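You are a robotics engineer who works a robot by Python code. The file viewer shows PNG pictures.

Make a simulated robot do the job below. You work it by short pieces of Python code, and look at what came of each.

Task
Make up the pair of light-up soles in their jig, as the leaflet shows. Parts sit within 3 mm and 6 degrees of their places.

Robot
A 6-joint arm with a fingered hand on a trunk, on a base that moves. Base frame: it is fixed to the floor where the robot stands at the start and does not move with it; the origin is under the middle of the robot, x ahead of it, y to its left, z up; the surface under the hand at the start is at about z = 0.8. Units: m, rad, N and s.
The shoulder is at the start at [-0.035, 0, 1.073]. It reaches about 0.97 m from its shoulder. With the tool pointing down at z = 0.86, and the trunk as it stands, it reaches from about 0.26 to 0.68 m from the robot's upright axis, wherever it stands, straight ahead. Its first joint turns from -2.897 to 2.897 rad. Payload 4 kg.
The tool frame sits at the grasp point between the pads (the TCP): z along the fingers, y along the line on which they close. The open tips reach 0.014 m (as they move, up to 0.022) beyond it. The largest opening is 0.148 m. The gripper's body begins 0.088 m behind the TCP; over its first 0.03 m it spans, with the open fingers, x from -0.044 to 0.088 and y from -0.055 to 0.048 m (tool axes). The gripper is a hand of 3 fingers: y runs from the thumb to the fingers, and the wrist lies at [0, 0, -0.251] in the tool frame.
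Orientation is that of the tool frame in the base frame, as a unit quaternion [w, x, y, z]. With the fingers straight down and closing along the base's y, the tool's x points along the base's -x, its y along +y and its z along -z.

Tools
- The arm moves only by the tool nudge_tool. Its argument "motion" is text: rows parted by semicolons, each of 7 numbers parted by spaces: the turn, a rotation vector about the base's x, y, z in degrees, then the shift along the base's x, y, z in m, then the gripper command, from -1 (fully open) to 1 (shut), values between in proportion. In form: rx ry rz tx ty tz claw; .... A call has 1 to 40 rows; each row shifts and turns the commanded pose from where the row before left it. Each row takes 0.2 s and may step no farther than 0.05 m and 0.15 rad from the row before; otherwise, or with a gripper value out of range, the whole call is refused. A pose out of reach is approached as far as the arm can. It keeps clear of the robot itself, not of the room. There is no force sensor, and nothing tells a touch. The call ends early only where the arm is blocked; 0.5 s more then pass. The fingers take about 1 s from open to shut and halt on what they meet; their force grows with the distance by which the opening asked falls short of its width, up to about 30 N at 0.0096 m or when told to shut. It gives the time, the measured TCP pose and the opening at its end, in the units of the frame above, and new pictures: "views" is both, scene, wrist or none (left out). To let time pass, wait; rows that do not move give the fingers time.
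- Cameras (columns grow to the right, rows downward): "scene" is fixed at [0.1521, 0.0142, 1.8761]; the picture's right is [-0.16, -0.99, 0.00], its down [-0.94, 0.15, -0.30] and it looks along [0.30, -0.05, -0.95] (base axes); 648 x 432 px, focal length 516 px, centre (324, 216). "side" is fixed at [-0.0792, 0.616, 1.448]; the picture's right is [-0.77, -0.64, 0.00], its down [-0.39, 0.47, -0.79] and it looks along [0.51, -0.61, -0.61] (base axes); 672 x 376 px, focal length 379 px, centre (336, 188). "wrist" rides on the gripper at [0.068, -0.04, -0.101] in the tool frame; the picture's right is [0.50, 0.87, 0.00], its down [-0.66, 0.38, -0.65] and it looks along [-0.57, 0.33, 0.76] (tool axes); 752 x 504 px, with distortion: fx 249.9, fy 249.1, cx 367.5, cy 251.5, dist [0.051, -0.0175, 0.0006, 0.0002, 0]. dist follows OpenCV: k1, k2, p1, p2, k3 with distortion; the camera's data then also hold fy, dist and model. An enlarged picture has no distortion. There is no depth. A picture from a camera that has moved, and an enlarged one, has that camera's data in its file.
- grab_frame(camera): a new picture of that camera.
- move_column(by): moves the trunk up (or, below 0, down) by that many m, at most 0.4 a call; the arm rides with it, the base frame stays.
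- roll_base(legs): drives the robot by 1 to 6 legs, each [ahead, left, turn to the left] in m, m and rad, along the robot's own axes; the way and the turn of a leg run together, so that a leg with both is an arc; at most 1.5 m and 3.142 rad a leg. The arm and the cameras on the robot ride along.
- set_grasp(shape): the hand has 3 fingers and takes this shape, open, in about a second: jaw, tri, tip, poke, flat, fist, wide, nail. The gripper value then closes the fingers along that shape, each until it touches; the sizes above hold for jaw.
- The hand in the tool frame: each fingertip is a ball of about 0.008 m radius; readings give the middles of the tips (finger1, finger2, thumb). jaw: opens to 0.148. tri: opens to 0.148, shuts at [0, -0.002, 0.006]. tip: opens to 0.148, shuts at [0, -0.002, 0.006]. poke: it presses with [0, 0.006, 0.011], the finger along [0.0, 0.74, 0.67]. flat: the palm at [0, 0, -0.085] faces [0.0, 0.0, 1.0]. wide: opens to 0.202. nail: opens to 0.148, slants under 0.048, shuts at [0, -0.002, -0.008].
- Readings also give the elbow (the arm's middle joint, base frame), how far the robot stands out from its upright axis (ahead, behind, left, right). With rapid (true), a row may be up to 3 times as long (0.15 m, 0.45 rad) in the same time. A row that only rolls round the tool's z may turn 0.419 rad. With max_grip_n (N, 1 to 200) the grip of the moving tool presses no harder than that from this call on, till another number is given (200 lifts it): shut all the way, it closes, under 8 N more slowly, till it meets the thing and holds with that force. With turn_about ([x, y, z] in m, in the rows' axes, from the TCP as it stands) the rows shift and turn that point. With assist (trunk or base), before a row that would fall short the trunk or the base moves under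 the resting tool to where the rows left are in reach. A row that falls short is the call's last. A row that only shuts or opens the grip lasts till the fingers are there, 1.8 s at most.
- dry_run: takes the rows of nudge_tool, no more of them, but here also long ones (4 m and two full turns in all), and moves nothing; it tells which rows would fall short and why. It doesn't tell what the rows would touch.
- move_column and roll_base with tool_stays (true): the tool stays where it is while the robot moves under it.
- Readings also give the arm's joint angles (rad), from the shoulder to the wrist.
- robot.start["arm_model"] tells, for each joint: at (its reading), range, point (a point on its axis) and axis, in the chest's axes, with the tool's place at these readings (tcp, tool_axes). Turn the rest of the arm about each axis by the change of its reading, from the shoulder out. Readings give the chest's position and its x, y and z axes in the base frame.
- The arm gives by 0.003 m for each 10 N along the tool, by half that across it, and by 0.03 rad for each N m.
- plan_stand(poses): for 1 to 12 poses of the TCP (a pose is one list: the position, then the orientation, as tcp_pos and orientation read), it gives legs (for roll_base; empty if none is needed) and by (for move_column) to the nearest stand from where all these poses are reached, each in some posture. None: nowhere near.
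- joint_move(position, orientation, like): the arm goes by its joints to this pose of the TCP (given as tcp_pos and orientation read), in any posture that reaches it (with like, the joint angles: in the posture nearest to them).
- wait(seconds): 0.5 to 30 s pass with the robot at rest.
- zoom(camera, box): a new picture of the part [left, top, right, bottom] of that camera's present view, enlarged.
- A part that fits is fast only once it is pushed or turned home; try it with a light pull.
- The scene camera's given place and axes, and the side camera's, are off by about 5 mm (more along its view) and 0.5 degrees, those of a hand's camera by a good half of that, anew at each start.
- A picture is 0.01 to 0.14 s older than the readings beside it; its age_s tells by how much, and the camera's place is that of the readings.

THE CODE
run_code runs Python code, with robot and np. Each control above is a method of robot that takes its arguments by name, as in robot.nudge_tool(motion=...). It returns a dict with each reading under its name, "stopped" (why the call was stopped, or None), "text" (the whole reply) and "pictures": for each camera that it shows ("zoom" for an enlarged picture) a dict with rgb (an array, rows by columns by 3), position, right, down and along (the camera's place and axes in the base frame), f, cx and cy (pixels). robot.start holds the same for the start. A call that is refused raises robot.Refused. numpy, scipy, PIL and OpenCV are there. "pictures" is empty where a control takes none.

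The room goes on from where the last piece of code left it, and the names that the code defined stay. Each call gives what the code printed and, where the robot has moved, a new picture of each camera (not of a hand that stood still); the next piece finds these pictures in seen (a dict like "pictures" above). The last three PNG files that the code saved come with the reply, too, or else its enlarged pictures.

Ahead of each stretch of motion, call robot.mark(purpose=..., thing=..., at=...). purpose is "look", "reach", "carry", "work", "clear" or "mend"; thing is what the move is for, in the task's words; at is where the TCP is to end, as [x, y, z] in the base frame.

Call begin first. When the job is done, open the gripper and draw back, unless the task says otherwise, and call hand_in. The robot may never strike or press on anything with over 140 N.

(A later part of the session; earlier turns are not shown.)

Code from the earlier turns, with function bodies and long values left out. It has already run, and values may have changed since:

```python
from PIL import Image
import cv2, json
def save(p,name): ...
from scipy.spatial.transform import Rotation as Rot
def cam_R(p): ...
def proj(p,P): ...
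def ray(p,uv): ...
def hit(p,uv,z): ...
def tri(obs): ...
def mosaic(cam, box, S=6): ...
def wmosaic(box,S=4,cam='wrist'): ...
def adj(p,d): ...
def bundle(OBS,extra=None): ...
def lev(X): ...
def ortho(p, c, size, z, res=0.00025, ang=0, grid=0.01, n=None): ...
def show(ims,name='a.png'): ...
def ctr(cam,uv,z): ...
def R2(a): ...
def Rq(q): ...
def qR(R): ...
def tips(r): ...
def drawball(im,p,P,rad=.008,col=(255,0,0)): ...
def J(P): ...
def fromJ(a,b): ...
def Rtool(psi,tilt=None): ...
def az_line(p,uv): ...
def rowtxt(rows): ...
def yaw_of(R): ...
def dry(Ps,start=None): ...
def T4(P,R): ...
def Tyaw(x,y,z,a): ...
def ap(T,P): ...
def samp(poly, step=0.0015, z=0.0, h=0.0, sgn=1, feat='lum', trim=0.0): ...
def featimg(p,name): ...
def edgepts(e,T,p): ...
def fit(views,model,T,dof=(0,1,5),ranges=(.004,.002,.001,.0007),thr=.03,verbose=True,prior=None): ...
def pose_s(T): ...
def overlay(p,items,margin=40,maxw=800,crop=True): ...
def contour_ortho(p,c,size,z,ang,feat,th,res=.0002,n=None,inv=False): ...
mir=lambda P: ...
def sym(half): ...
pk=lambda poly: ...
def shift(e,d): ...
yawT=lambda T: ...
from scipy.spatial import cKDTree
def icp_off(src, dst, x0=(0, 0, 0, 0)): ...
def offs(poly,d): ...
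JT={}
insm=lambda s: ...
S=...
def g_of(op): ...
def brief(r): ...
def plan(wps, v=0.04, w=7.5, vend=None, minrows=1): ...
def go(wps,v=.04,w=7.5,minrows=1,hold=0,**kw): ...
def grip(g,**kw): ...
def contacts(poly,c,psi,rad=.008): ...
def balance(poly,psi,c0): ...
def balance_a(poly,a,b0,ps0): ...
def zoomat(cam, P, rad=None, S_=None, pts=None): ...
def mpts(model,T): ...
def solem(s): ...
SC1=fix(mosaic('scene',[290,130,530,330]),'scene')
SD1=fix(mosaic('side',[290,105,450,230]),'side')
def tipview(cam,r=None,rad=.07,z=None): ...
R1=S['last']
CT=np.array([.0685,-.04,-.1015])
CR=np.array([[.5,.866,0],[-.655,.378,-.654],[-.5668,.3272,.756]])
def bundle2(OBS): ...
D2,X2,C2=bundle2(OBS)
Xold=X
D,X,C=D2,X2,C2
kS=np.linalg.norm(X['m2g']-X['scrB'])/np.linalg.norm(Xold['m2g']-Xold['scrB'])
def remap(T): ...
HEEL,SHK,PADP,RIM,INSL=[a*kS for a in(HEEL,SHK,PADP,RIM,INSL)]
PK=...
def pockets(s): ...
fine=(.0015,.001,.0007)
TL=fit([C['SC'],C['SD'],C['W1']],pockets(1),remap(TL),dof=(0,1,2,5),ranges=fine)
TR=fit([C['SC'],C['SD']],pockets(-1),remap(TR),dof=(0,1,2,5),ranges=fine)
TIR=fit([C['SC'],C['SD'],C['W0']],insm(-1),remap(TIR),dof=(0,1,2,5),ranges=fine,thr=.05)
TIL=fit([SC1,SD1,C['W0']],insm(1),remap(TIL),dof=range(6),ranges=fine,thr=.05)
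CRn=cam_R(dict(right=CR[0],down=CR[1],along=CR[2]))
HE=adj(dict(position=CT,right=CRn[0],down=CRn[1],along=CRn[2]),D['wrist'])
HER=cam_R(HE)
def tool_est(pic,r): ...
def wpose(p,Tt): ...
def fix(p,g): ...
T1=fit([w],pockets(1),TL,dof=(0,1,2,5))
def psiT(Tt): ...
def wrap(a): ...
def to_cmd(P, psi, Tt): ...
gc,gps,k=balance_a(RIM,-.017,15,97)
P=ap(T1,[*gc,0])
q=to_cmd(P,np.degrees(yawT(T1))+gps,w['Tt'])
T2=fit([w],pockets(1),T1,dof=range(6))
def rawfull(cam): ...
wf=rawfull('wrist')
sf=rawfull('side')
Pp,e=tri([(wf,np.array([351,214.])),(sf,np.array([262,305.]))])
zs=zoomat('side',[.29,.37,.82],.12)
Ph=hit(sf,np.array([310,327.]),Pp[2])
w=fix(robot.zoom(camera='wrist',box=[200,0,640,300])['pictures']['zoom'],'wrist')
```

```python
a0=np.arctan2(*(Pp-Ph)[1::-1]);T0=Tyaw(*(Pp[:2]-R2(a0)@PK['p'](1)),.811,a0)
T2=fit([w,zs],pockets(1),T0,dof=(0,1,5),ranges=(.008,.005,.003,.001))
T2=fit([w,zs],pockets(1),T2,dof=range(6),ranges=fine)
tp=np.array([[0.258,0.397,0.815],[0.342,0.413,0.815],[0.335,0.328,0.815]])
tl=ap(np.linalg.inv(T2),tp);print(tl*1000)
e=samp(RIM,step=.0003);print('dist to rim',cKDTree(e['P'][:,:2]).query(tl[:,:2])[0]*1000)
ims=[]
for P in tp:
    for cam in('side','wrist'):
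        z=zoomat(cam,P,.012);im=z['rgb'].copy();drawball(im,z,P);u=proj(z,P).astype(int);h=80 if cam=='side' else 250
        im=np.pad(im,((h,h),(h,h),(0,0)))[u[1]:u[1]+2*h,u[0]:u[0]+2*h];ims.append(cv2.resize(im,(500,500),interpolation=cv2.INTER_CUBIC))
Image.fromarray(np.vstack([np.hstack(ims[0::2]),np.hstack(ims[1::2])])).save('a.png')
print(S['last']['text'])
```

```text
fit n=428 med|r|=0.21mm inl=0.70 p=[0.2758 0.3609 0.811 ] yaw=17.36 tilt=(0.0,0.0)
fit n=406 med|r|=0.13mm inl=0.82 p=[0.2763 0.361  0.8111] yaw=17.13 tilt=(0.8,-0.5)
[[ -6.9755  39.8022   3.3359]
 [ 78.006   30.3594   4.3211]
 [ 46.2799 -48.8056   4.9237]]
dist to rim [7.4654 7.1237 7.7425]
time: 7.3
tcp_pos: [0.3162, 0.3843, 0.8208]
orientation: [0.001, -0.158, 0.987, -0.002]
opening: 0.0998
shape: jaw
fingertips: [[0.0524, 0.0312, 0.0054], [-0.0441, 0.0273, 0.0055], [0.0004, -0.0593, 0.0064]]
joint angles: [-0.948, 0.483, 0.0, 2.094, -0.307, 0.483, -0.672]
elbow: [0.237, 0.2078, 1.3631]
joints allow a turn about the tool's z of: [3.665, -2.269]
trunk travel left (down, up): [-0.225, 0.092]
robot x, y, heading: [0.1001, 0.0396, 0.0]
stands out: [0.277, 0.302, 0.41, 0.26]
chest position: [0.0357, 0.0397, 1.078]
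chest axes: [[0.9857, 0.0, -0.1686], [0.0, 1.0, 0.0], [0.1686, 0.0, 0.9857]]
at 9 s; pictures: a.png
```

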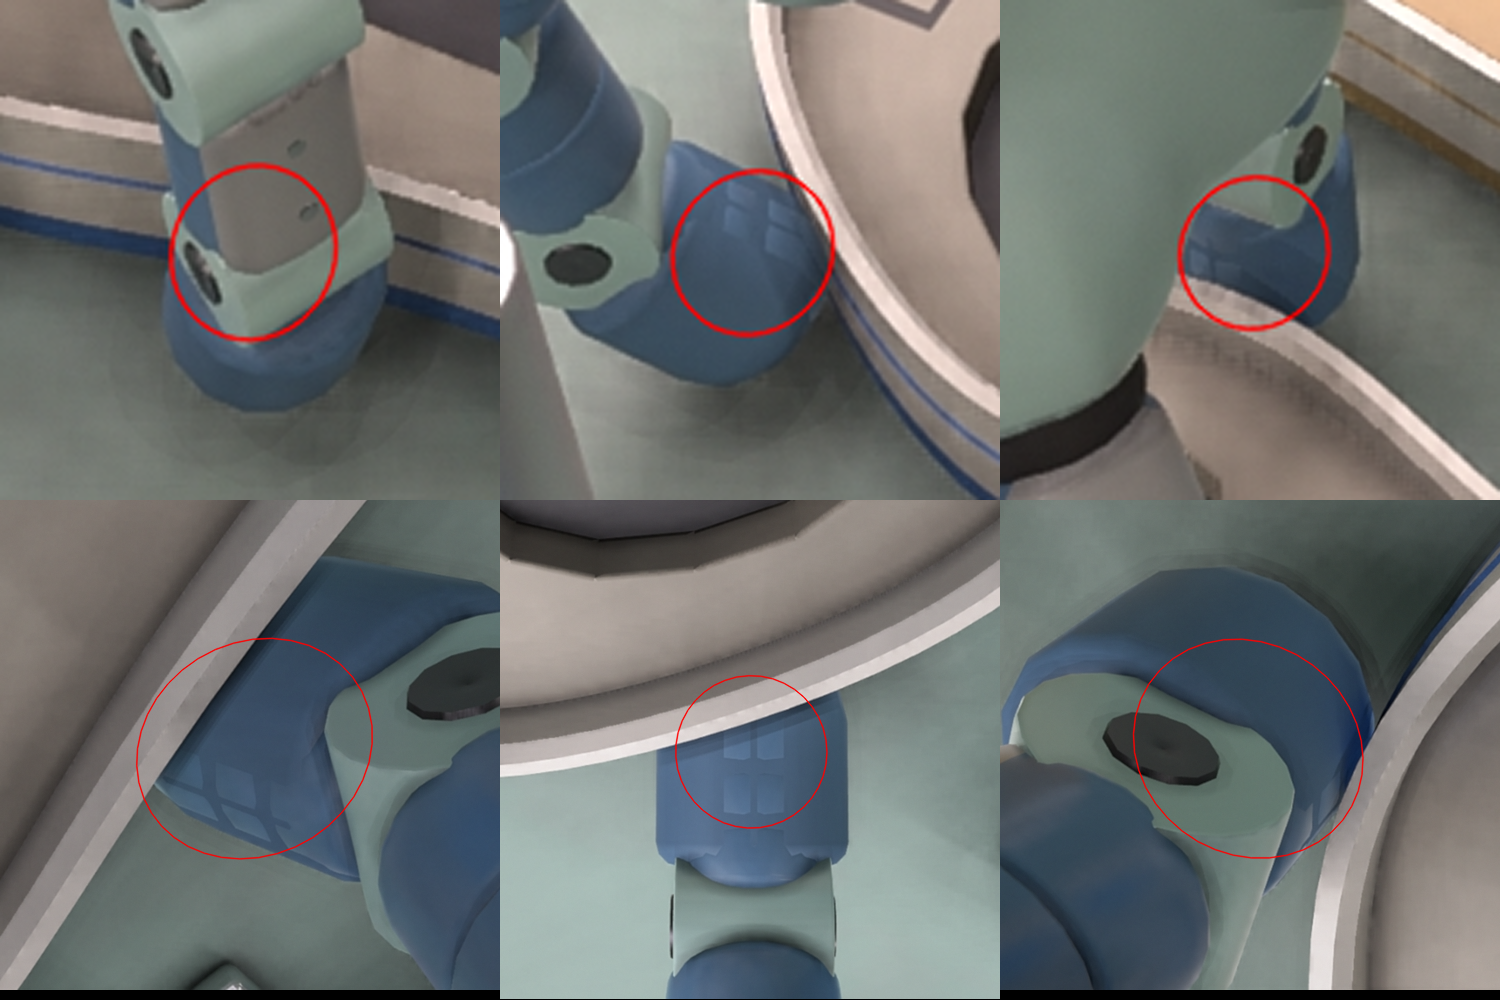

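```python
def place_tool(Tt,Tobj,Tgoal):
    # tool pose (position, psi) that takes the held object from Tobj to Tgoal by a shift and a turn about z
    da=wrap(np.degrees(yawT(Tgoal)-yawT(Tobj)))
    d=Tt[:3,3]-Tobj[:3,3];d[:2]=R2(np.radians(da))@d[:2]
    return Tgoal[:3,3]+d,psiT(Tt)+da
ZD=.804+.016   # deck height with the sole on the jig board
GL=Tyaw(*JT['L'][:2,3],ZD,np.radians(9.62));GR=Tyaw(*JT['R'][:2,3],ZD,np.radians(9.58))
Tt=w['Tt'];Hand=np.linalg.inv(Tt)@T2
P,psi=place_tool(Tt,T2,GL);q=to_cmd(P+[0,0,.025],psi,Tt);print(P,psi,q)
robot.mark(purpose='carry',thing='left sole',at=list(P))
r=go([dict(d=[0,0,.03],v=.015),dict(p=S['p']+[.03,-.06,.065]),dict(p=q['p']+[-.012,.06,.025],psi=q['psi']),q],v=.035)
def wview(pts): return zoomat('wrist',None,pts=pts)
def inhand(Hand,model,dof=range(6),ranges=(.003,.002,.001,.0007),thr=.03,extra=None):
    Tt=rawfull('wrist')['Tt'];T0=Tt@Hand;pts=mpts(model,T0)
    w=wview(pts if extra is None else np.vstack([pts,extra]));T=fit([w],model,T0,dof=dof,ranges=ranges,thr=thr)
    H2=np.linalg.inv(w['Tt'])@T;d=np.linalg.inv(Hand)@H2;print('slip mm',d[:3,3]*1000,'deg',np.degrees(Rot.from_matrix(d[:3,:3]).as_rotvec()))
    return w,T,H2
w,T3,Hand=inhand(Hand,pockets(1))
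show([overlay(w,[(pockets(1),T3,(0,255,0))],crop=False),zoomat('side',GL[:3,3],.13)['rgb']],'a.png')
```

```text
[ 0.4407 -0.0396  0.83  ] 100.61006237365349 {'p': array([ 0.441 , -0.041 ,  0.8551]), 'psi': np.float64(100.68376733450995)}
t=12.6 tcp=[ 0.4401 -0.04    0.8553] psi=100.91 ztilt=[-0.46 -0.04] open=0.0833 stopped=None | cmd=[ 0.441  -0.041   0.8551] psi=100.68
  tips [[0.046, 0.0264, 0.006], [-0.0264, 0.017, 0.005], [0.0006, -0.0585, 0.0055]] j [0.215, 0.272, 0.0, 2.229, 0.073, 0.482, -2.04] chest [0.0357, 0.0396, 1.078]
fit n=111 med|r|=0.23mm inl=0.77 p=[ 0.3932 -0.0591  0.8473] yaw=7.23 tilt=(-0.3,2.3)
slip mm [-4.8501  0.31    1.7906] deg [-3.124  -1.0102 -2.707 ]
at 13 s; pictures: scene, wrist, side, a.png
```

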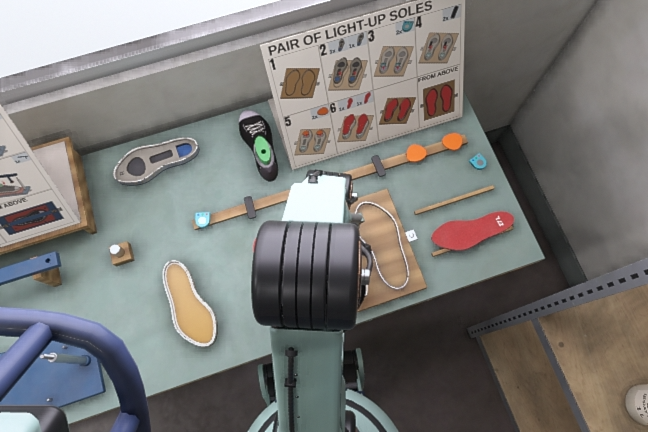

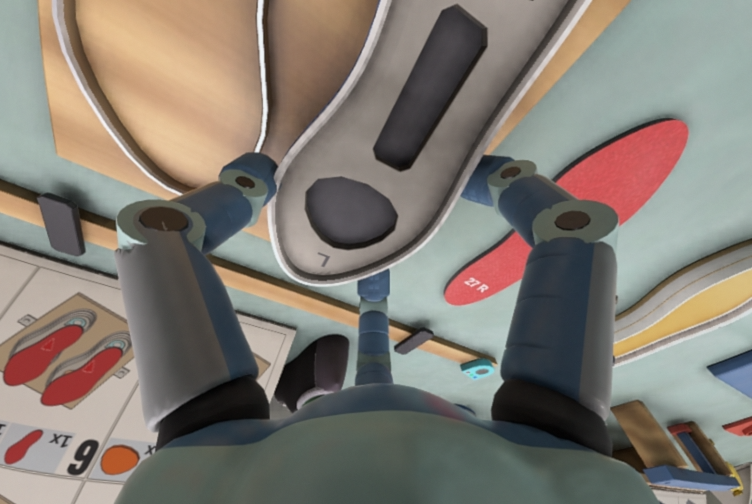

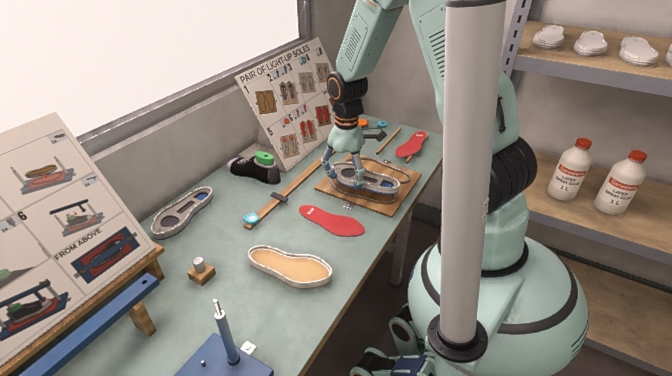

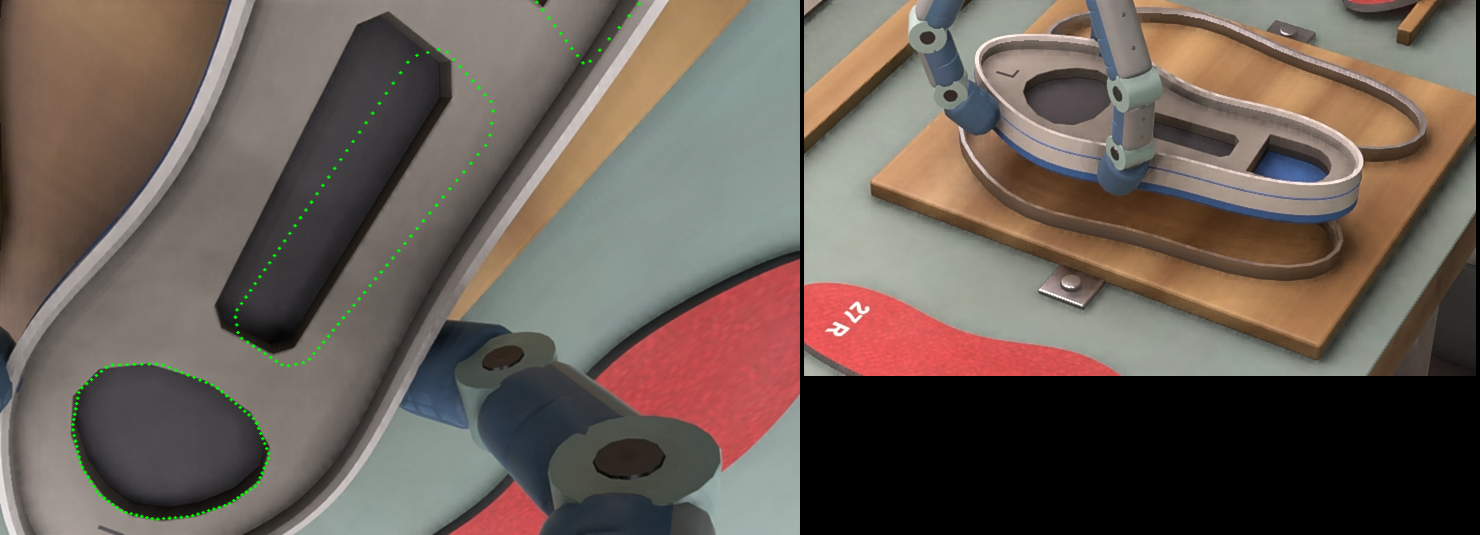

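```python
def score(views,model,T,dl=.0007):
    s=0
    for p in views:
        H,W=p['rgb'].shape[:2]
        for e in model:
            P=ap(T,edgepts(e,T,p)[::2]);N=e['N'][::2]@T[:3,:3].T;F=featimg(p,e['feat'])
            a=proj(p,P-N*dl);b=proj(p,P+N*dl);ok=(a>1).all(1)&(a<[W-2,H-2]).all(1)&(b>1).all(1)&(b<[W-2,H-2]).all(1)
            a=a[ok].astype(int);b=b[ok].astype(int);g=F[a[:,1],a[:,0]]-F[b[:,1],b[:,0]];g=g*e['sgn'] if e['sgn'] else np.abs(g)
            s+=np.clip(g,-.05,.25).sum()
    return s
def coarse(views,model,T,dx=.01,da=8,dz=0,step=.002,sa=2):
    best=(-1e9,T)
    for a in np.arange(-da,da+.01,sa):
        R=Rot.from_euler('z',a,degrees=True).as_matrix()@T[:3,:3]
        for z in np.arange(-dz,dz+1e-6,step):
          for x in np.arange(-dx,dx+1e-6,step):
            for y in np.arange(-dx,dx+1e-6,step):
                T2=T4(T[:3,3]+[x,y,z],R);s=score(views,model,T2,step*.6)
                if s>best[0]:best=(s,T2)
    return best[1]
zs=zoomat('side',GL[:3,3]+[0,0,.02],.11)
w=fix(robot.zoom(camera='wrist',box=[200,0,640,295])['pictures']['zoom'],'wrist')
T0=Tyaw(.397,-.06,.845,np.radians(12))
T3=coarse([w,zs],pockets(1),T0,dx=.012,da=10);print(pose_s(T3))
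T3w=fit([w],pockets(1),T3,dof=range(6),ranges=(.003,.002,.001,.0007))
T3s=fit([zs],pockets(1),T3w,dof=(0,1,5),ranges=(.003,.002,.001,.0007))
# the jig's right rim as seen by the wrist, to tie the view to the jig
w2=fix(robot.zoom(camera='wrist',box=[30,0,330,200])['pictures']['zoom'],'wrist')
Tj=fit([w2],JT['Rm'],JT['R'],dof=(0,1,5),ranges=(.002,.001,.0007));print(pose_s(JT['R']))
show([overlay(w,[(pockets(1),T3w,(0,255,0))],crop=False),overlay(zs,[(pockets(1),T3w,(0,255,0))],crop=False),overlay(w2,[(JT['Rm'],Tj,(255,0,0))],crop=False)],'a.png')
```

```text
p=[ 0.395 -0.064  0.845] yaw=14.00 tilt=(0.0,0.0)
fit n=186 med|r|=0.04mm inl=1.00 p=[ 0.3945 -0.0644  0.8458] yaw=13.71 tilt=(-0.6,-0.5)
fit n=226 med|r|=0.12mm inl=0.94 p=[ 0.3939 -0.064   0.8458] yaw=13.82 tilt=(-0.6,-0.5)
fit n=144 med|r|=0.15mm inl=0.87 p=[ 0.4164 -0.1601  0.8124] yaw=8.92 tilt=(0.0,0.0)
p=[ 0.4157 -0.1606  0.8124] yaw=9.51 tilt=(0.0,0.0)
at 13 s; pictures: none, as the robot has not moved
```

```python
T3=T3w.copy();T3[:2,3]=(T3w[:2,3]+T3s[:2,3])/2
Tt=w['Tt'];Hand=np.linalg.inv(Tt)@T3w
P,psi=place_tool(Tt,T3,GL);q=to_cmd(P,psi,Tt);print(P,psi)
robot.mark(purpose='carry',thing='left sole',at=list(P))
r=go([dict(p=q['p']+[0,0,.016],psi=q['psi'],v=.005),q],v=.005,w=2,hold=1)
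w,T4_,Hand=inhand(Hand,pockets(1))
zs=zoomat('side',GL[:3,3],.11);Ts=fit([zs],pockets(1),T4_,dof=(0,1,5),ranges=fine);print(pose_s(GL))
show([overlay(w,[(pockets(1),T4_,(0,255,0))],crop=False),zs['rgb']],'a.png')
```

```text
[ 0.4461 -0.0371  0.8293] 96.82268357551416
t=14.5 tcp=[ 0.4469 -0.0357  0.8324] psi=96.54 ztilt=[-0.36  0.21] open=0.0831 stopped=None | cmd=[ 0.4466 -0.0379  0.8293] psi=96.60
  tips [[0.0466, 0.0251, 0.0062], [-0.0264, 0.017, 0.005], [0.0006, -0.0585, 0.0055]] j [0.202, 0.339, 0.0, 2.211, 0.086, 0.433, -1.962] chest [0.0354, 0.0397, 1.0781]
fit n=186 med|r|=0.04mm inl=1.00 p=[ 0.3991 -0.0568  0.8233] yaw=9.49 tilt=(-0.4,-0.8)
slip mm [-0.2477 -0.1739  0.4039] deg [0.2181 0.2455 0.1802]
fit n=227 med|r|=0.11mm inl=0.91 p=[ 0.3988 -0.0571  0.8233] yaw=9.74 tilt=(-0.4,-0.8)
p=[ 0.3982 -0.0577  0.82  ] yaw=9.62 tilt=(0.0,0.0)
at 15 s; pictures: scene, wrist, side, a.png
```

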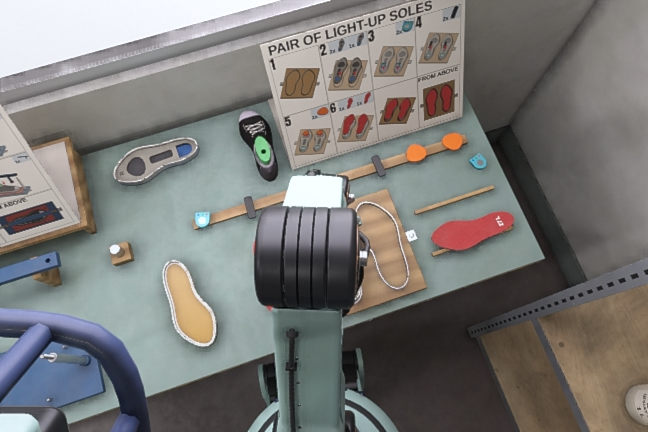

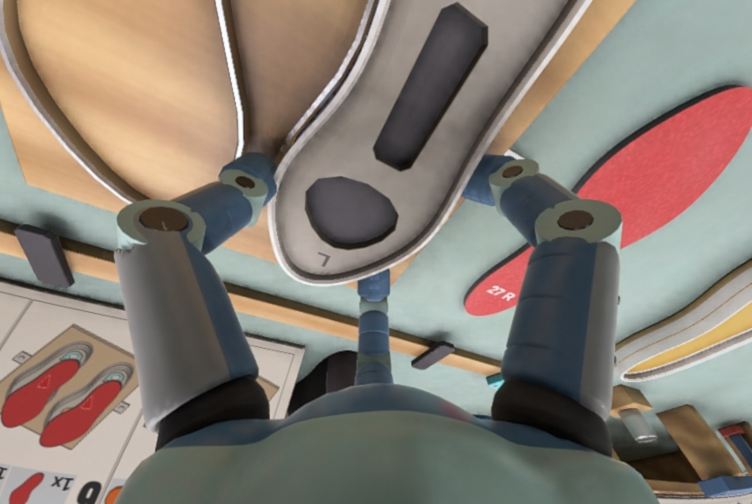

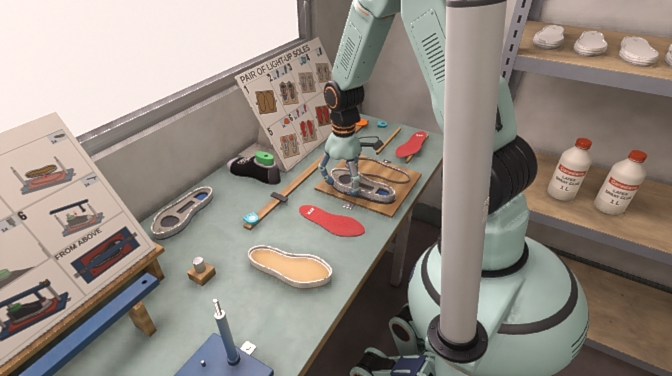

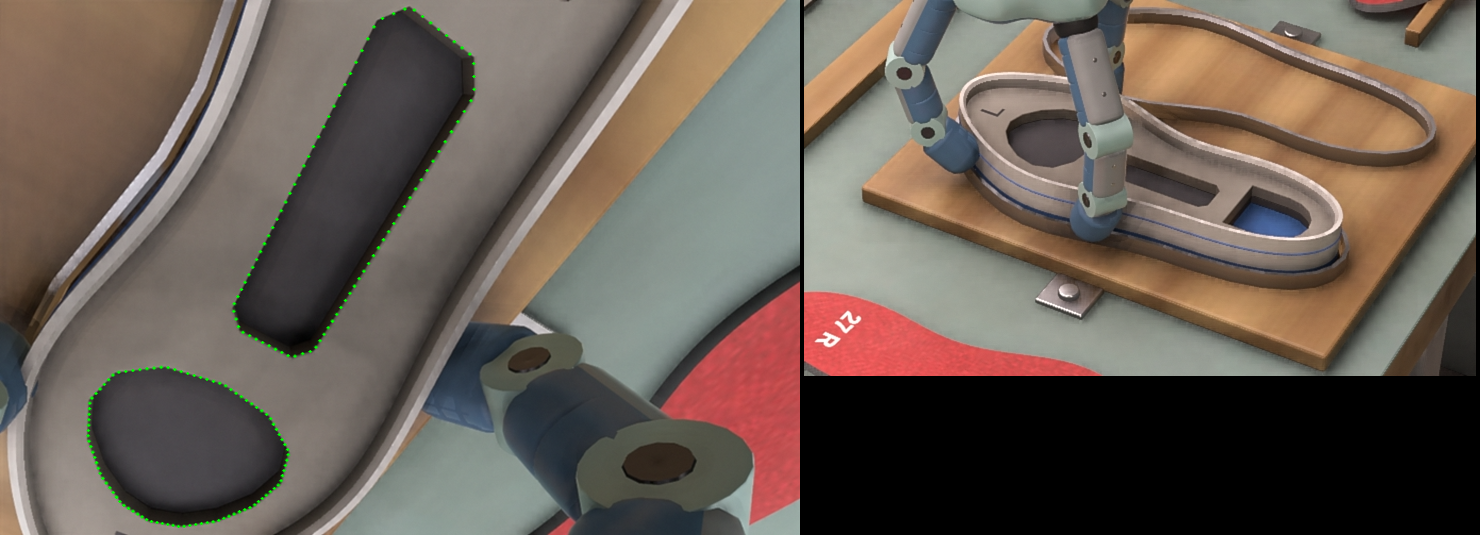

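```python
def ruler(p,P,zs_,R=.012,size=450):
    u=proj(p,P);pxm=p['f']/((P-p['position'])@cam_R(p)[2]);h=R*pxm;s=size/2/h
    M=np.array([[s,0,size/2-s*(u[0]-.5)-.5],[0,s,size/2-s*(u[1]-.5)-.5]]);im=cv2.warpAffine(p['rgb'],M,(size,size),flags=cv2.INTER_CUBIC)
    for dz in zs_:
        v=(proj(p,P+[0,0,dz/1000])-u)*s+size/2;cv2.circle(im,tuple(v.astype(int)),2,(255,0,0),-1);cv2.putText(im,str(dz),tuple((v+[8,4]).astype(int)),0,.4,(255,255,0),1)
    return im
Lh=ap(TL,[*RIM[np.argmax(RIM@[-.5,.85])],.0075])
ims=[ruler(SD1,X['jNL'],range(0,-16,-2),R=.016),ruler(SD1,X['jFL'],range(0,-16,-2),R=.016),ruler(C['SD'],Lh,range(0,-32,-2),R=.026),
     ruler(C['SD'],ap(TIR,[*mir(INSL)[np.argmax(mir(INSL)@[0.3,-1])],0]),range(0,-12,-2))]
zz=zoomat('side',tips(S['last'])[0],.02)
im=zz['rgb'].copy()
for P in tips(S['last']):drawball(im,zz,P)
Image.fromarray(np.hstack(ims)).save('a.png');Image.fromarray(cv2.resize(im,None,fx=2,fy=2,interpolation=cv2.INTER_CUBIC)).save('b.png')
```

```text
at 15 s; pictures: a.png, b.png
```

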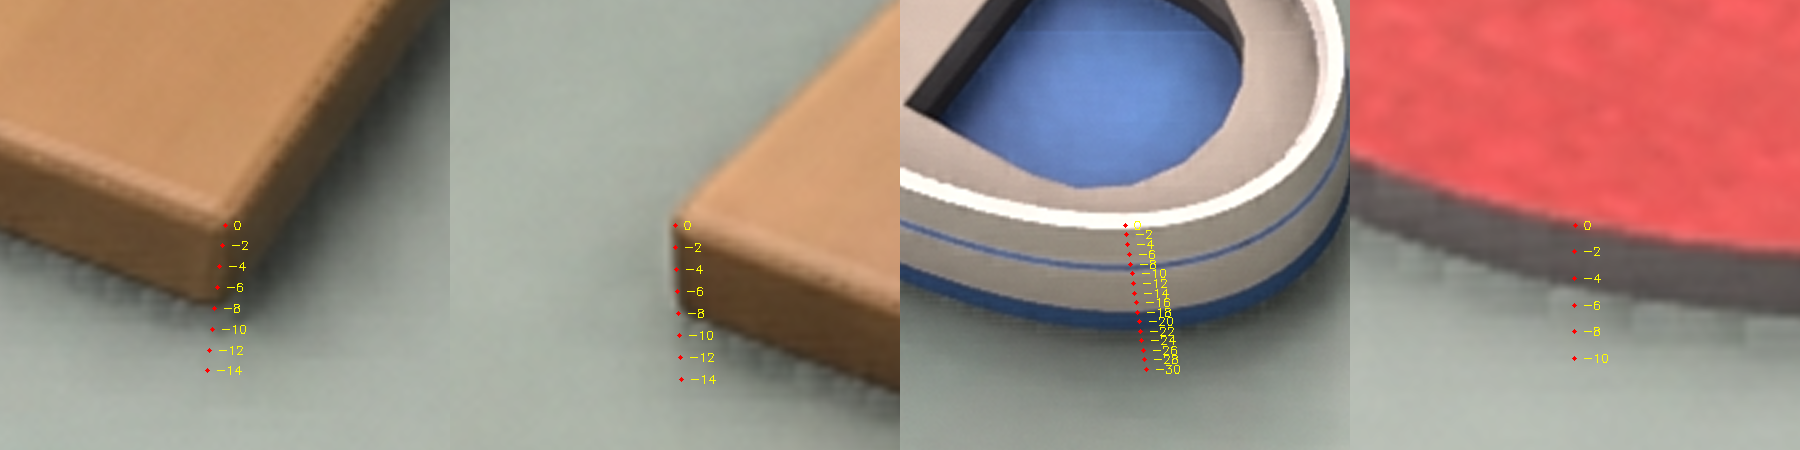

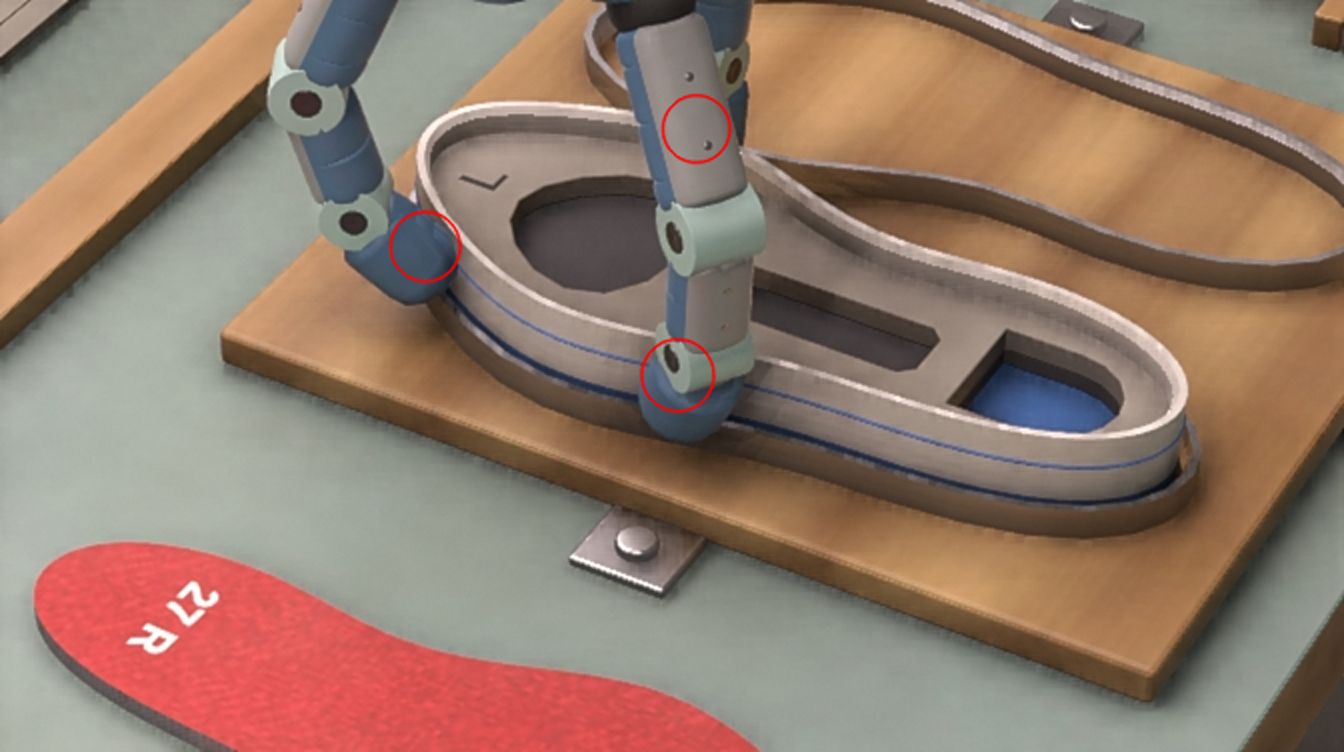

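```python
def fingerplane(p,Tt,fi,r0=0,r1=.1,z0=-.06,z1=.035,res=.00015,tipl=None,off=0):
    a=[np.radians(30),np.radians(150),np.radians(270)][fi];u=np.array([np.cos(a),np.sin(a),0]);t=np.array([-u[1],u[0],0])
    rr,zz=np.meshgrid(np.arange(r0,r1,res),np.arange(z0,z1,res));P=ap(Tt,rr[...,None]*u+zz[...,None]*[0,0,1]+t*off)
    uv=(proj(p,P)-.5).astype(np.float32);im=cv2.remap(np.ascontiguousarray(p['rgb']),uv[...,0],uv[...,1],cv2.INTER_CUBIC);ov=im.copy()
    for k in range(int(np.ceil(r0*100)),int(r1*100)+1):
        x=int((k/100-r0)/res);cv2.line(ov,(x,0),(x,im.shape[0]),(0,0,0),1);cv2.putText(im,str(k*10),(x+2,12),0,.4,(255,255,0),1)
    for k in range(int(np.ceil(z0*100)),int(z1*100)+1):
        y=int((k/100-z0)/res);cv2.line(ov,(0,y),(im.shape[1],y),(0,0,0),1);cv2.putText(im,str(k*10),(2,y-2),0,.4,(255,255,0),1)
    im=cv2.addWeighted(im,.75,ov,.25,0)
    if tipl is not None: cv2.circle(im,(int((np.hypot(*tipl[:2])-r0)/res),int((tipl[2]-z0)/res)),int(.008/res),(255,0,0),1)
    return im
Ts0=T4(robot.start['tcp_pos'],Rq(robot.start['orientation']))
SD0=dict(z)if False else None
show([fingerplane(zz,w['Tt'],1,0.01,.08,tipl=S['last']['fingertips'][1]),fingerplane(C['SD2'],T4(R1['tcp_pos'],Rq(R1['orientation'])),1,.03,.1,tipl=R1['fingertips'][1]),
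      fingerplane(C['SD'],Ts0,1,.05,.12,tipl=robot.start['fingertips'][1])],'a.png')
```

```text
at 15 s; pictures: a.png
```

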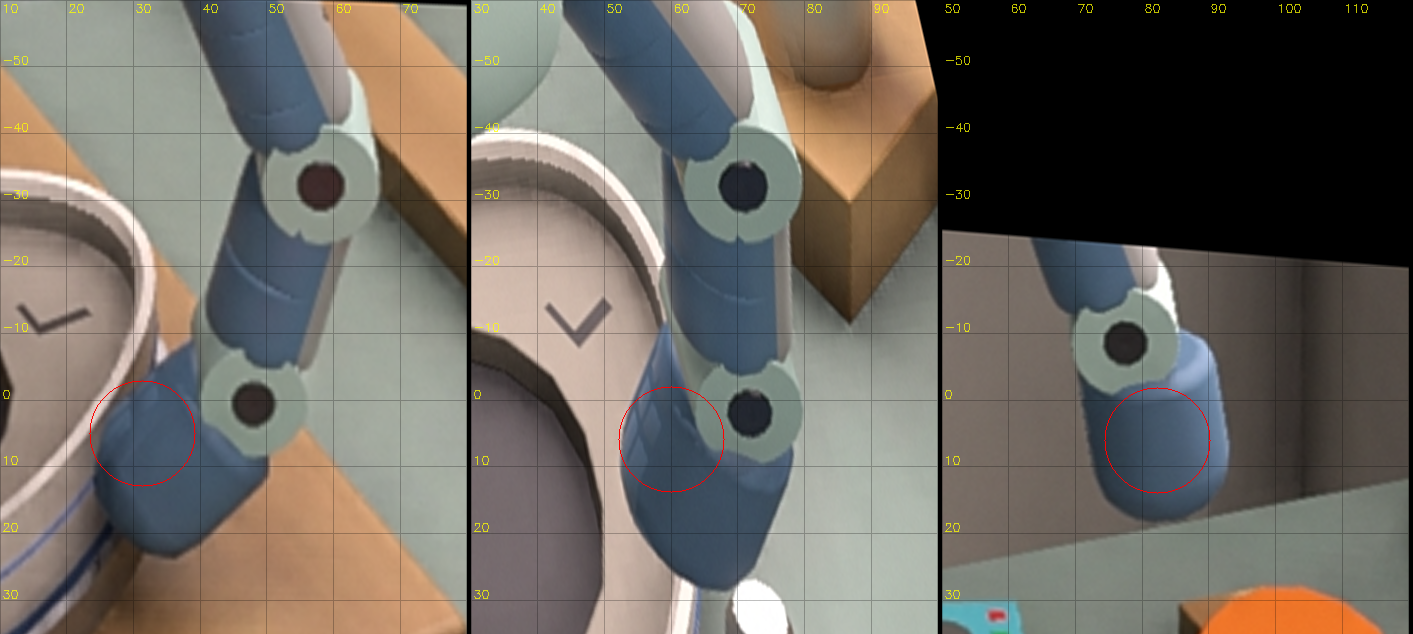

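```python
robot.mark(purpose='clear',thing='left sole',at=list(S['p']+[0,0,.05]))
r=go([dict(d=[0,0,.003],g=g_of(.118))],hold=2)
gcR=gc*[1,-1];gpsR=-gps
PR=ap(TR,[*gcR,0]);PR[2]=.8245;psiR=np.degrees(yawT(TR))+gpsR;print(PR,psiR)
robot.mark(purpose='reach',thing='right sole',at=list(PR))
off=np.array([-.0008,-.0014,0])
r=go([dict(d=[0,0,.04],v=.025),dict(p=[.50,.06,.935],psi=75),dict(p=[.66,.265,.925],psi=psiR+8,g=g_of(.106)),dict(p=PR+off+[0,0,.06],psi=psiR,v=.03)])
zc=zoomat('scene',GL[:3,3],.11);zs=zoomat('side',GL[:3,3],.11)
TLj=fit([zc,zs],pockets(1),GL,dof=range(6),ranges=(.003,.002,.001,.0007));print(pose_s(GL))
w=wview(mpts(pockets(-1),TR));T1=fit([w],pockets(-1),TR,dof=(0,1,2,5));print(pose_s(TR))
show([overlay(zc,[(pockets(1),TLj,(0,255,0))],crop=False),zs['rgb'],overlay(w,[(pockets(-1),T1,(0,255,0))],crop=False)],'a.png')
```

```text
t=15.6 tcp=[ 0.4468 -0.0356  0.8321] psi=96.65 ztilt=[-0.23 -0.01] open=0.1138 stopped=None | cmd=[ 0.4466 -0.0379  0.8323] psi=96.60
  tips [[0.0595, 0.0339, 0.0066], [-0.0576, 0.0332, 0.0058], [-0.0004, -0.0708, 0.0057]] j [0.199, 0.337, 0.0, 2.215, 0.079, 0.428, -1.955] chest [0.0356, 0.0397, 1.078]
[0.7126 0.2948 0.8245] 5.1085357090857855
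t=19.6 tcp=[0.7123 0.2947 0.8852] psi=5.11 ztilt=[0. 0.] open=0.1063 stopped=None | cmd=[0.7118 0.2934 0.8845] psi=5.11
  tips [[0.0527, 0.0308, 0.0065], [-0.0542, 0.0299, 0.0067], [0.0001, -0.0605, 0.0059]] j [-0.386, 0.969, 0.0, 0.742, -0.068, 1.276, 0.312] chest [0.0358, 0.0397, 1.078]
fit n=526 med|r|=0.09mm inl=0.99 p=[ 0.3993 -0.0578  0.8212] yaw=9.64 tilt=(-0.2,-0.1)
p=[ 0.3982 -0.0577  0.82  ] yaw=9.62 tilt=(0.0,0.0)
fit n=260 med|r|=0.08mm inl=1.00 p=[0.6927 0.3092 0.8122] yaw=102.36 tilt=(0.0,0.0)
p=[0.6934 0.308  0.811 ] yaw=102.39 tilt=(0.0,0.0)
at 20 s; pictures: scene, wrist, side
```

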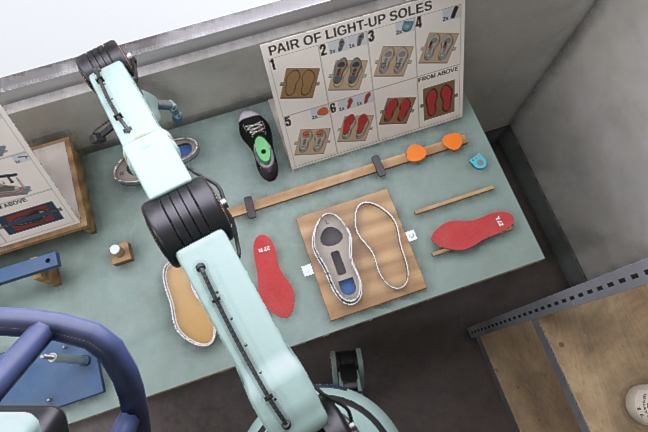

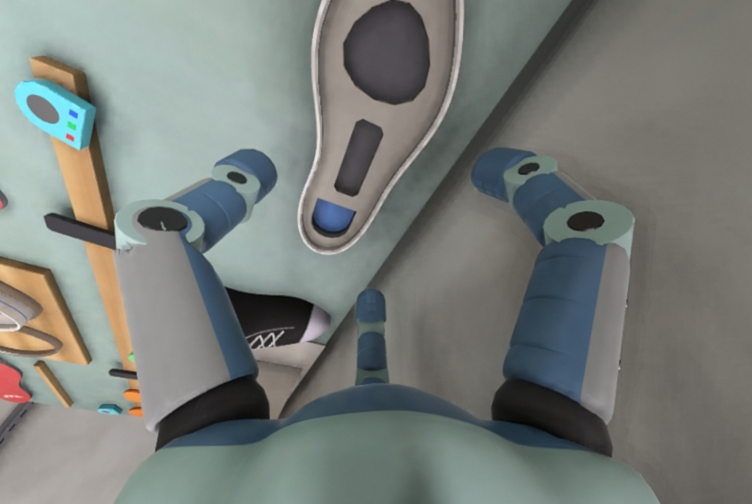

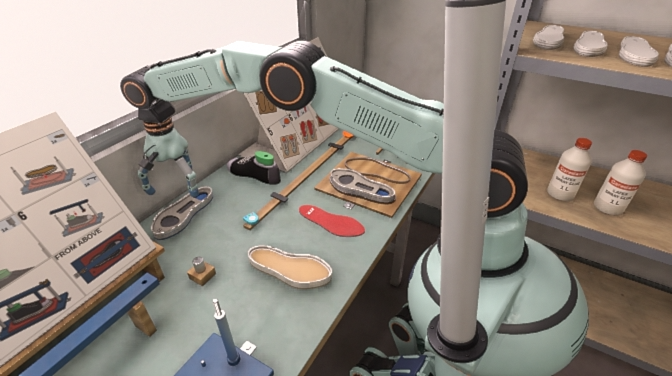

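```python
P=ap(T1,[*gcR,0]);P[2]=T1[2,3]+.0135;q=to_cmd(P,np.degrees(yawT(T1))+gpsR,w['Tt']);q['g']=g_of(.112);print(P,q)
robot.mark(purpose='reach',thing='right sole',at=list(P))
r=go([dict(p=q['p']+[0,0,.03],psi=q['psi'],g=q['g']),q],v=.018)
w=wview(mpts(pockets(-1),T1));T2=fit([w],pockets(-1),T1,dof=(0,1,2,5))
show([overlay(w,[(pockets(-1),T2,(0,255,0))],crop=False),tipview('side')],'a.png')
```

```text
[0.7119 0.296  0.8257] {'p': array([0.7109, 0.2947, 0.8254]), 'psi': np.float64(5.10081306211687), 'g': -0.5135135135135136}
t=21.1 tcp=[0.7115 0.2956 0.8254] psi=5.11 ztilt=[ 0.08 -0.08] open=0.1108 stopped=None | cmd=[0.7109 0.2947 0.8254] psi=5.10
  tips [[0.055, 0.0317, 0.0062], [-0.0547, 0.0319, 0.0064], [-0.0002, -0.0633, 0.0055]] j [-0.382, 1.037, 0.0, 0.777, -0.07, 1.171, 0.316] chest [0.0357, 0.0397, 1.078]
fit n=251 med|r|=0.08mm inl=1.00 p=[0.693  0.3088 0.8108] yaw=102.37 tilt=(0.0,0.0)
at 21 s; pictures: scene, wrist, side, a.png
```

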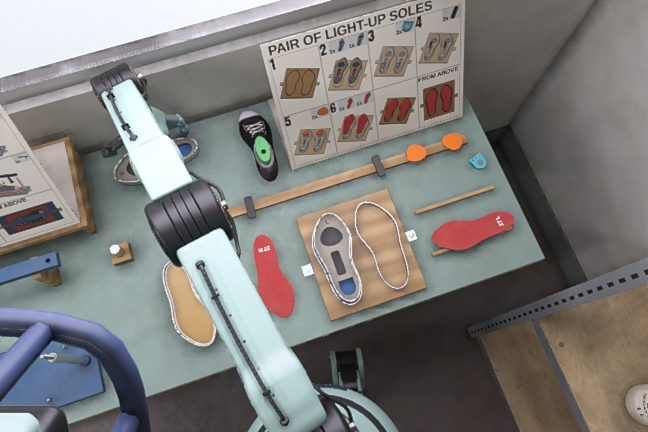

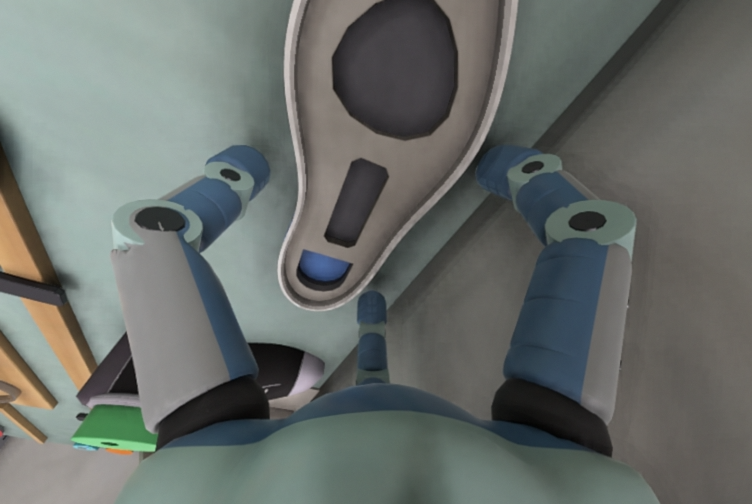

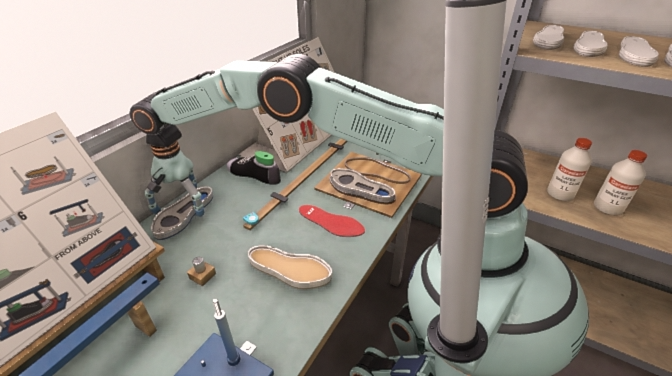

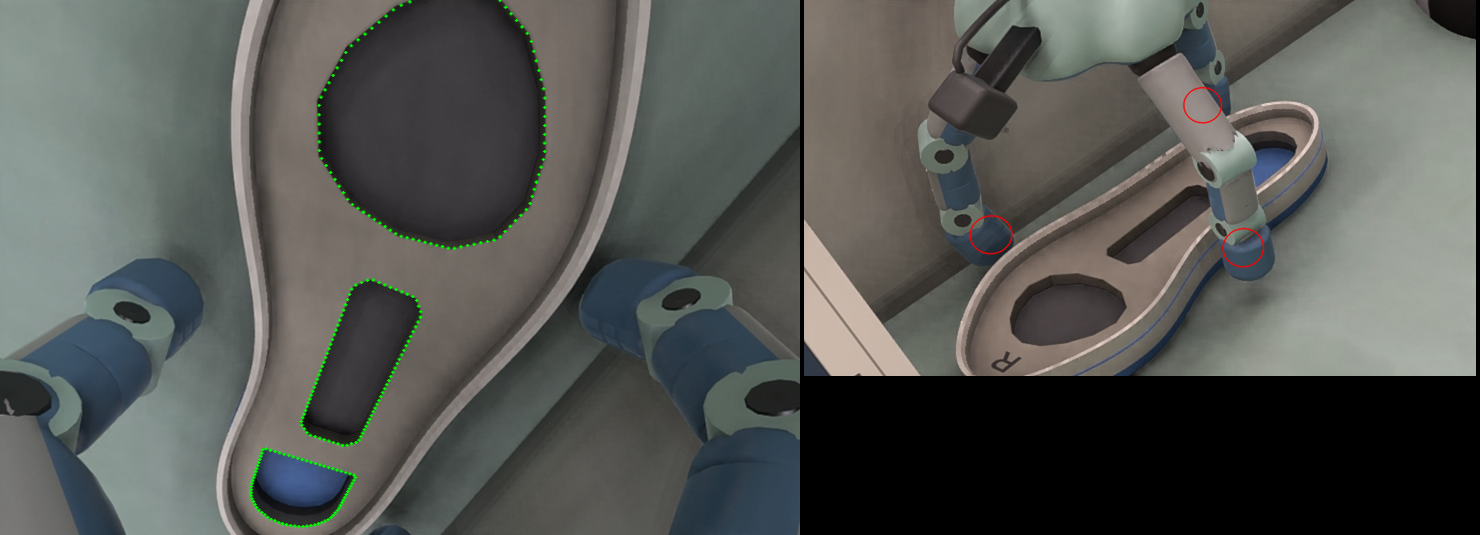

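```python
r=go([dict(d=[0,0,-.0015],g=g_of(.095))],max_grip_n=12)
r=grip(1,max_grip_n=12)
w=wview(mpts(pockets(-1),T1));T3=coarse([w],pockets(-1),T2,dx=.006,da=4);T3=fit([w],pockets(-1),T3,dof=range(6));Hand=np.linalg.inv(w['Tt'])@T3
print(robot.dry_run(motion='0 0 0 0 0 0 1')['text'])
```

```text
t=21.8 tcp=[0.7124 0.2962 0.8246] psi=5.11 ztilt=[ 0.08 -0.08] open=0.1042 stopped=None | cmd=[0.7109 0.2947 0.8239] psi=5.10
  tips [[0.0496, 0.0292, 0.0058], [-0.0514, 0.0296, 0.0061], [0.0008, -0.058, 0.0062]] j [-0.382, 1.038, 0.0, 0.778, -0.07, 1.168, 0.316] chest [0.0356, 0.0396, 1.078]
t=23.5 tcp=[0.7125 0.2962 0.8247] psi=5.11 ztilt=[ 0.08 -0.08] open=0.0763 stopped=None | cmd=[0.7109 0.2947 0.8239] psi=5.10
  tips [[0.036, 0.0205, 0.0062], [-0.034, 0.0197, 0.0065], [-0.0001, -0.0514, 0.0066]] j [-0.382, 1.038, 0.0, 0.778, -0.07, 1.168, 0.316] chest [0.0357, 0.0396, 1.078]
fit n=249 med|r|=0.06mm inl=1.00 p=[0.6906 0.3079 0.8128] yaw=101.09 tilt=(0.6,-0.2)
every row is in reach
fingertips at the last pose, as now bent (base frame): [[0.729, 0.334, 0.817], [0.734, 0.264, 0.816], [0.66, 0.291, 0.817]]
at 23 s; pictures: scene, wrist, side, 251_zoom.png
```

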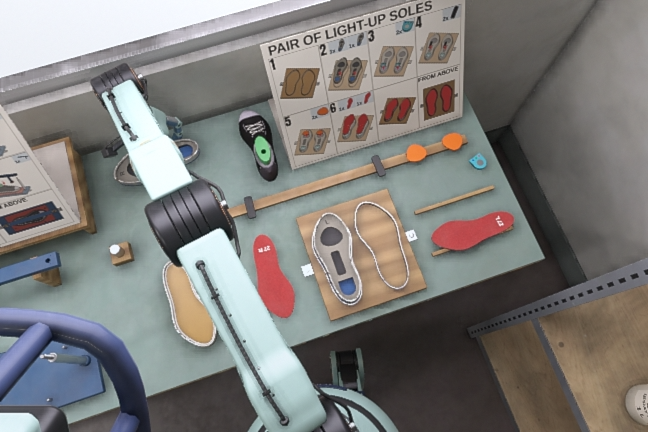

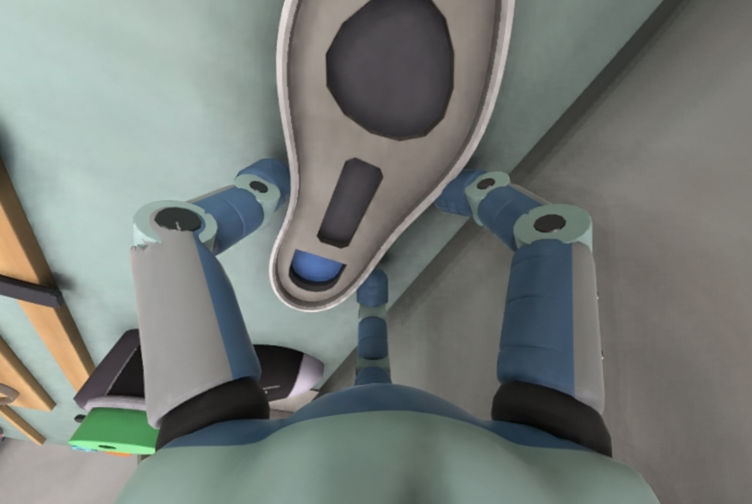

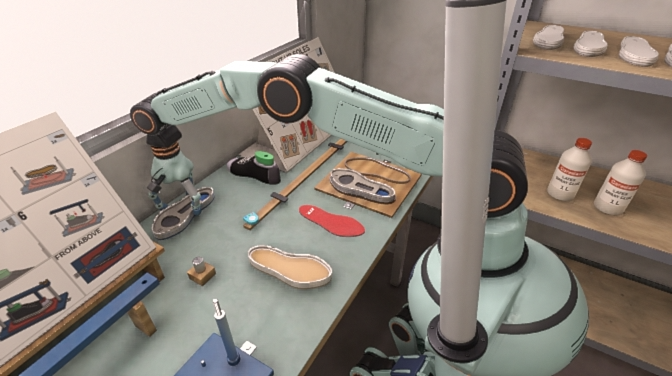

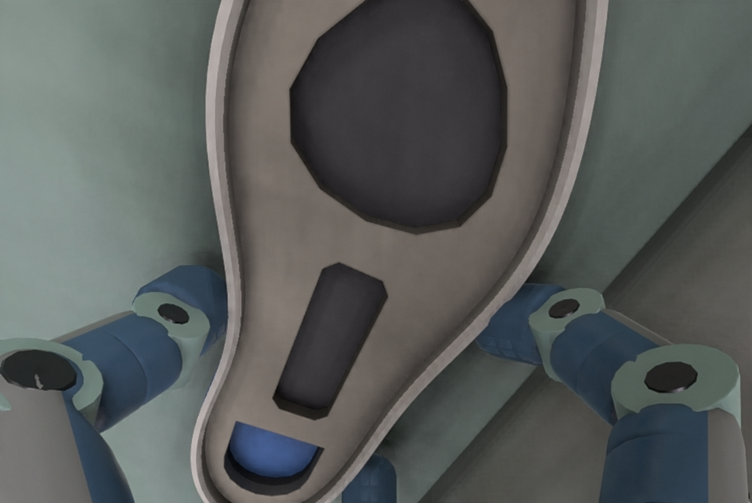

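```python
ZD=.8212;GR=Tyaw(*JT['R'][:2,3],ZD,np.radians(9.58))
Tt=w['Tt'];P,psi=place_tool(Tt,T3,GR);q=to_cmd(P+[0,0,.03],psi,Tt);print(P,psi,q)
robot.mark(purpose='carry',thing='right sole',at=list(P))
r=go([dict(d=[-.003,0,.03],v=.015),dict(p=[.60,.235,.91],psi=-10),dict(p=[.46,0,.91],psi=-62),dict(p=q['p']+[.004,.02,.022],psi=q['psi']+2),dict(q,v=.02)],v=.035)
w=wview(mpts(pockets(-1),rawfull('wrist')['Tt']@Hand));T4_=coarse([w],pockets(-1),w['Tt']@Hand,dx=.006,da=4);T4_=fit([w],pockets(-1),T4_,dof=range(6))
zs=zoomat('side',GR[:3,3]+[0,0,.02],.11);Ts=fit([zs],pockets(-1),T4_,dof=(0,1,5),ranges=fine);print(pose_s(GR))
w2=wview(mpts(pockets(1),TLj));Tl=fit([w2],pockets(1),TLj,dof=(0,1,2,5),ranges=(.002,.001,.0007));print(pose_s(TLj))
show([overlay(w,[(pockets(-1),T4_,(0,255,0))],crop=False),overlay(zs,[(pockets(-1),Ts,(0,255,0))],crop=False)],'a.png')
```

```text
[ 0.4033 -0.1819  0.833 ] -86.43761243363956 {'p': array([ 0.402 , -0.1832,  0.8623]), 'psi': np.float64(-86.40702490378888)}
t=28.6 tcp=[ 0.403  -0.1826  0.8616] psi=-86.33 ztilt=[-0.01  0.23] open=0.0001 stopped=None | cmd=[ 0.402  -0.1832  0.8623] psi=-86.41
  tips [[0.0058, 0.0014, 0.0071], [-0.0071, 0.0036, 0.0083], [0.0001, -0.0118, 0.0065]] j [0.6, 0.314, 0.0, 2.162, 0.194, 0.532, 0.747] chest [0.0357, 0.0396, 1.078]
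fit n=61 med|r|=0.24mm inl=0.72 p=[ 0.4169 -0.163   0.8556] yaw=5.61 tilt=(-2.4,-25.1)
fit n=37 med|r|=0.26mm inl=0.68 p=[ 0.413  -0.1603  0.8556] yaw=16.63 tilt=(2.2,-25.1)
p=[ 0.4157 -0.1606  0.8212] yaw=9.58 tilt=(0.0,0.0)
fit n=186 med|r|=0.05mm inl=1.00 p=[ 0.4002 -0.0569  0.8218] yaw=9.78 tilt=(-0.2,-0.1)
p=[ 0.3993 -0.0578  0.8212] yaw=9.64 tilt=(-0.2,-0.1)
at 29 s; pictures: scene, wrist, side, a.png
```

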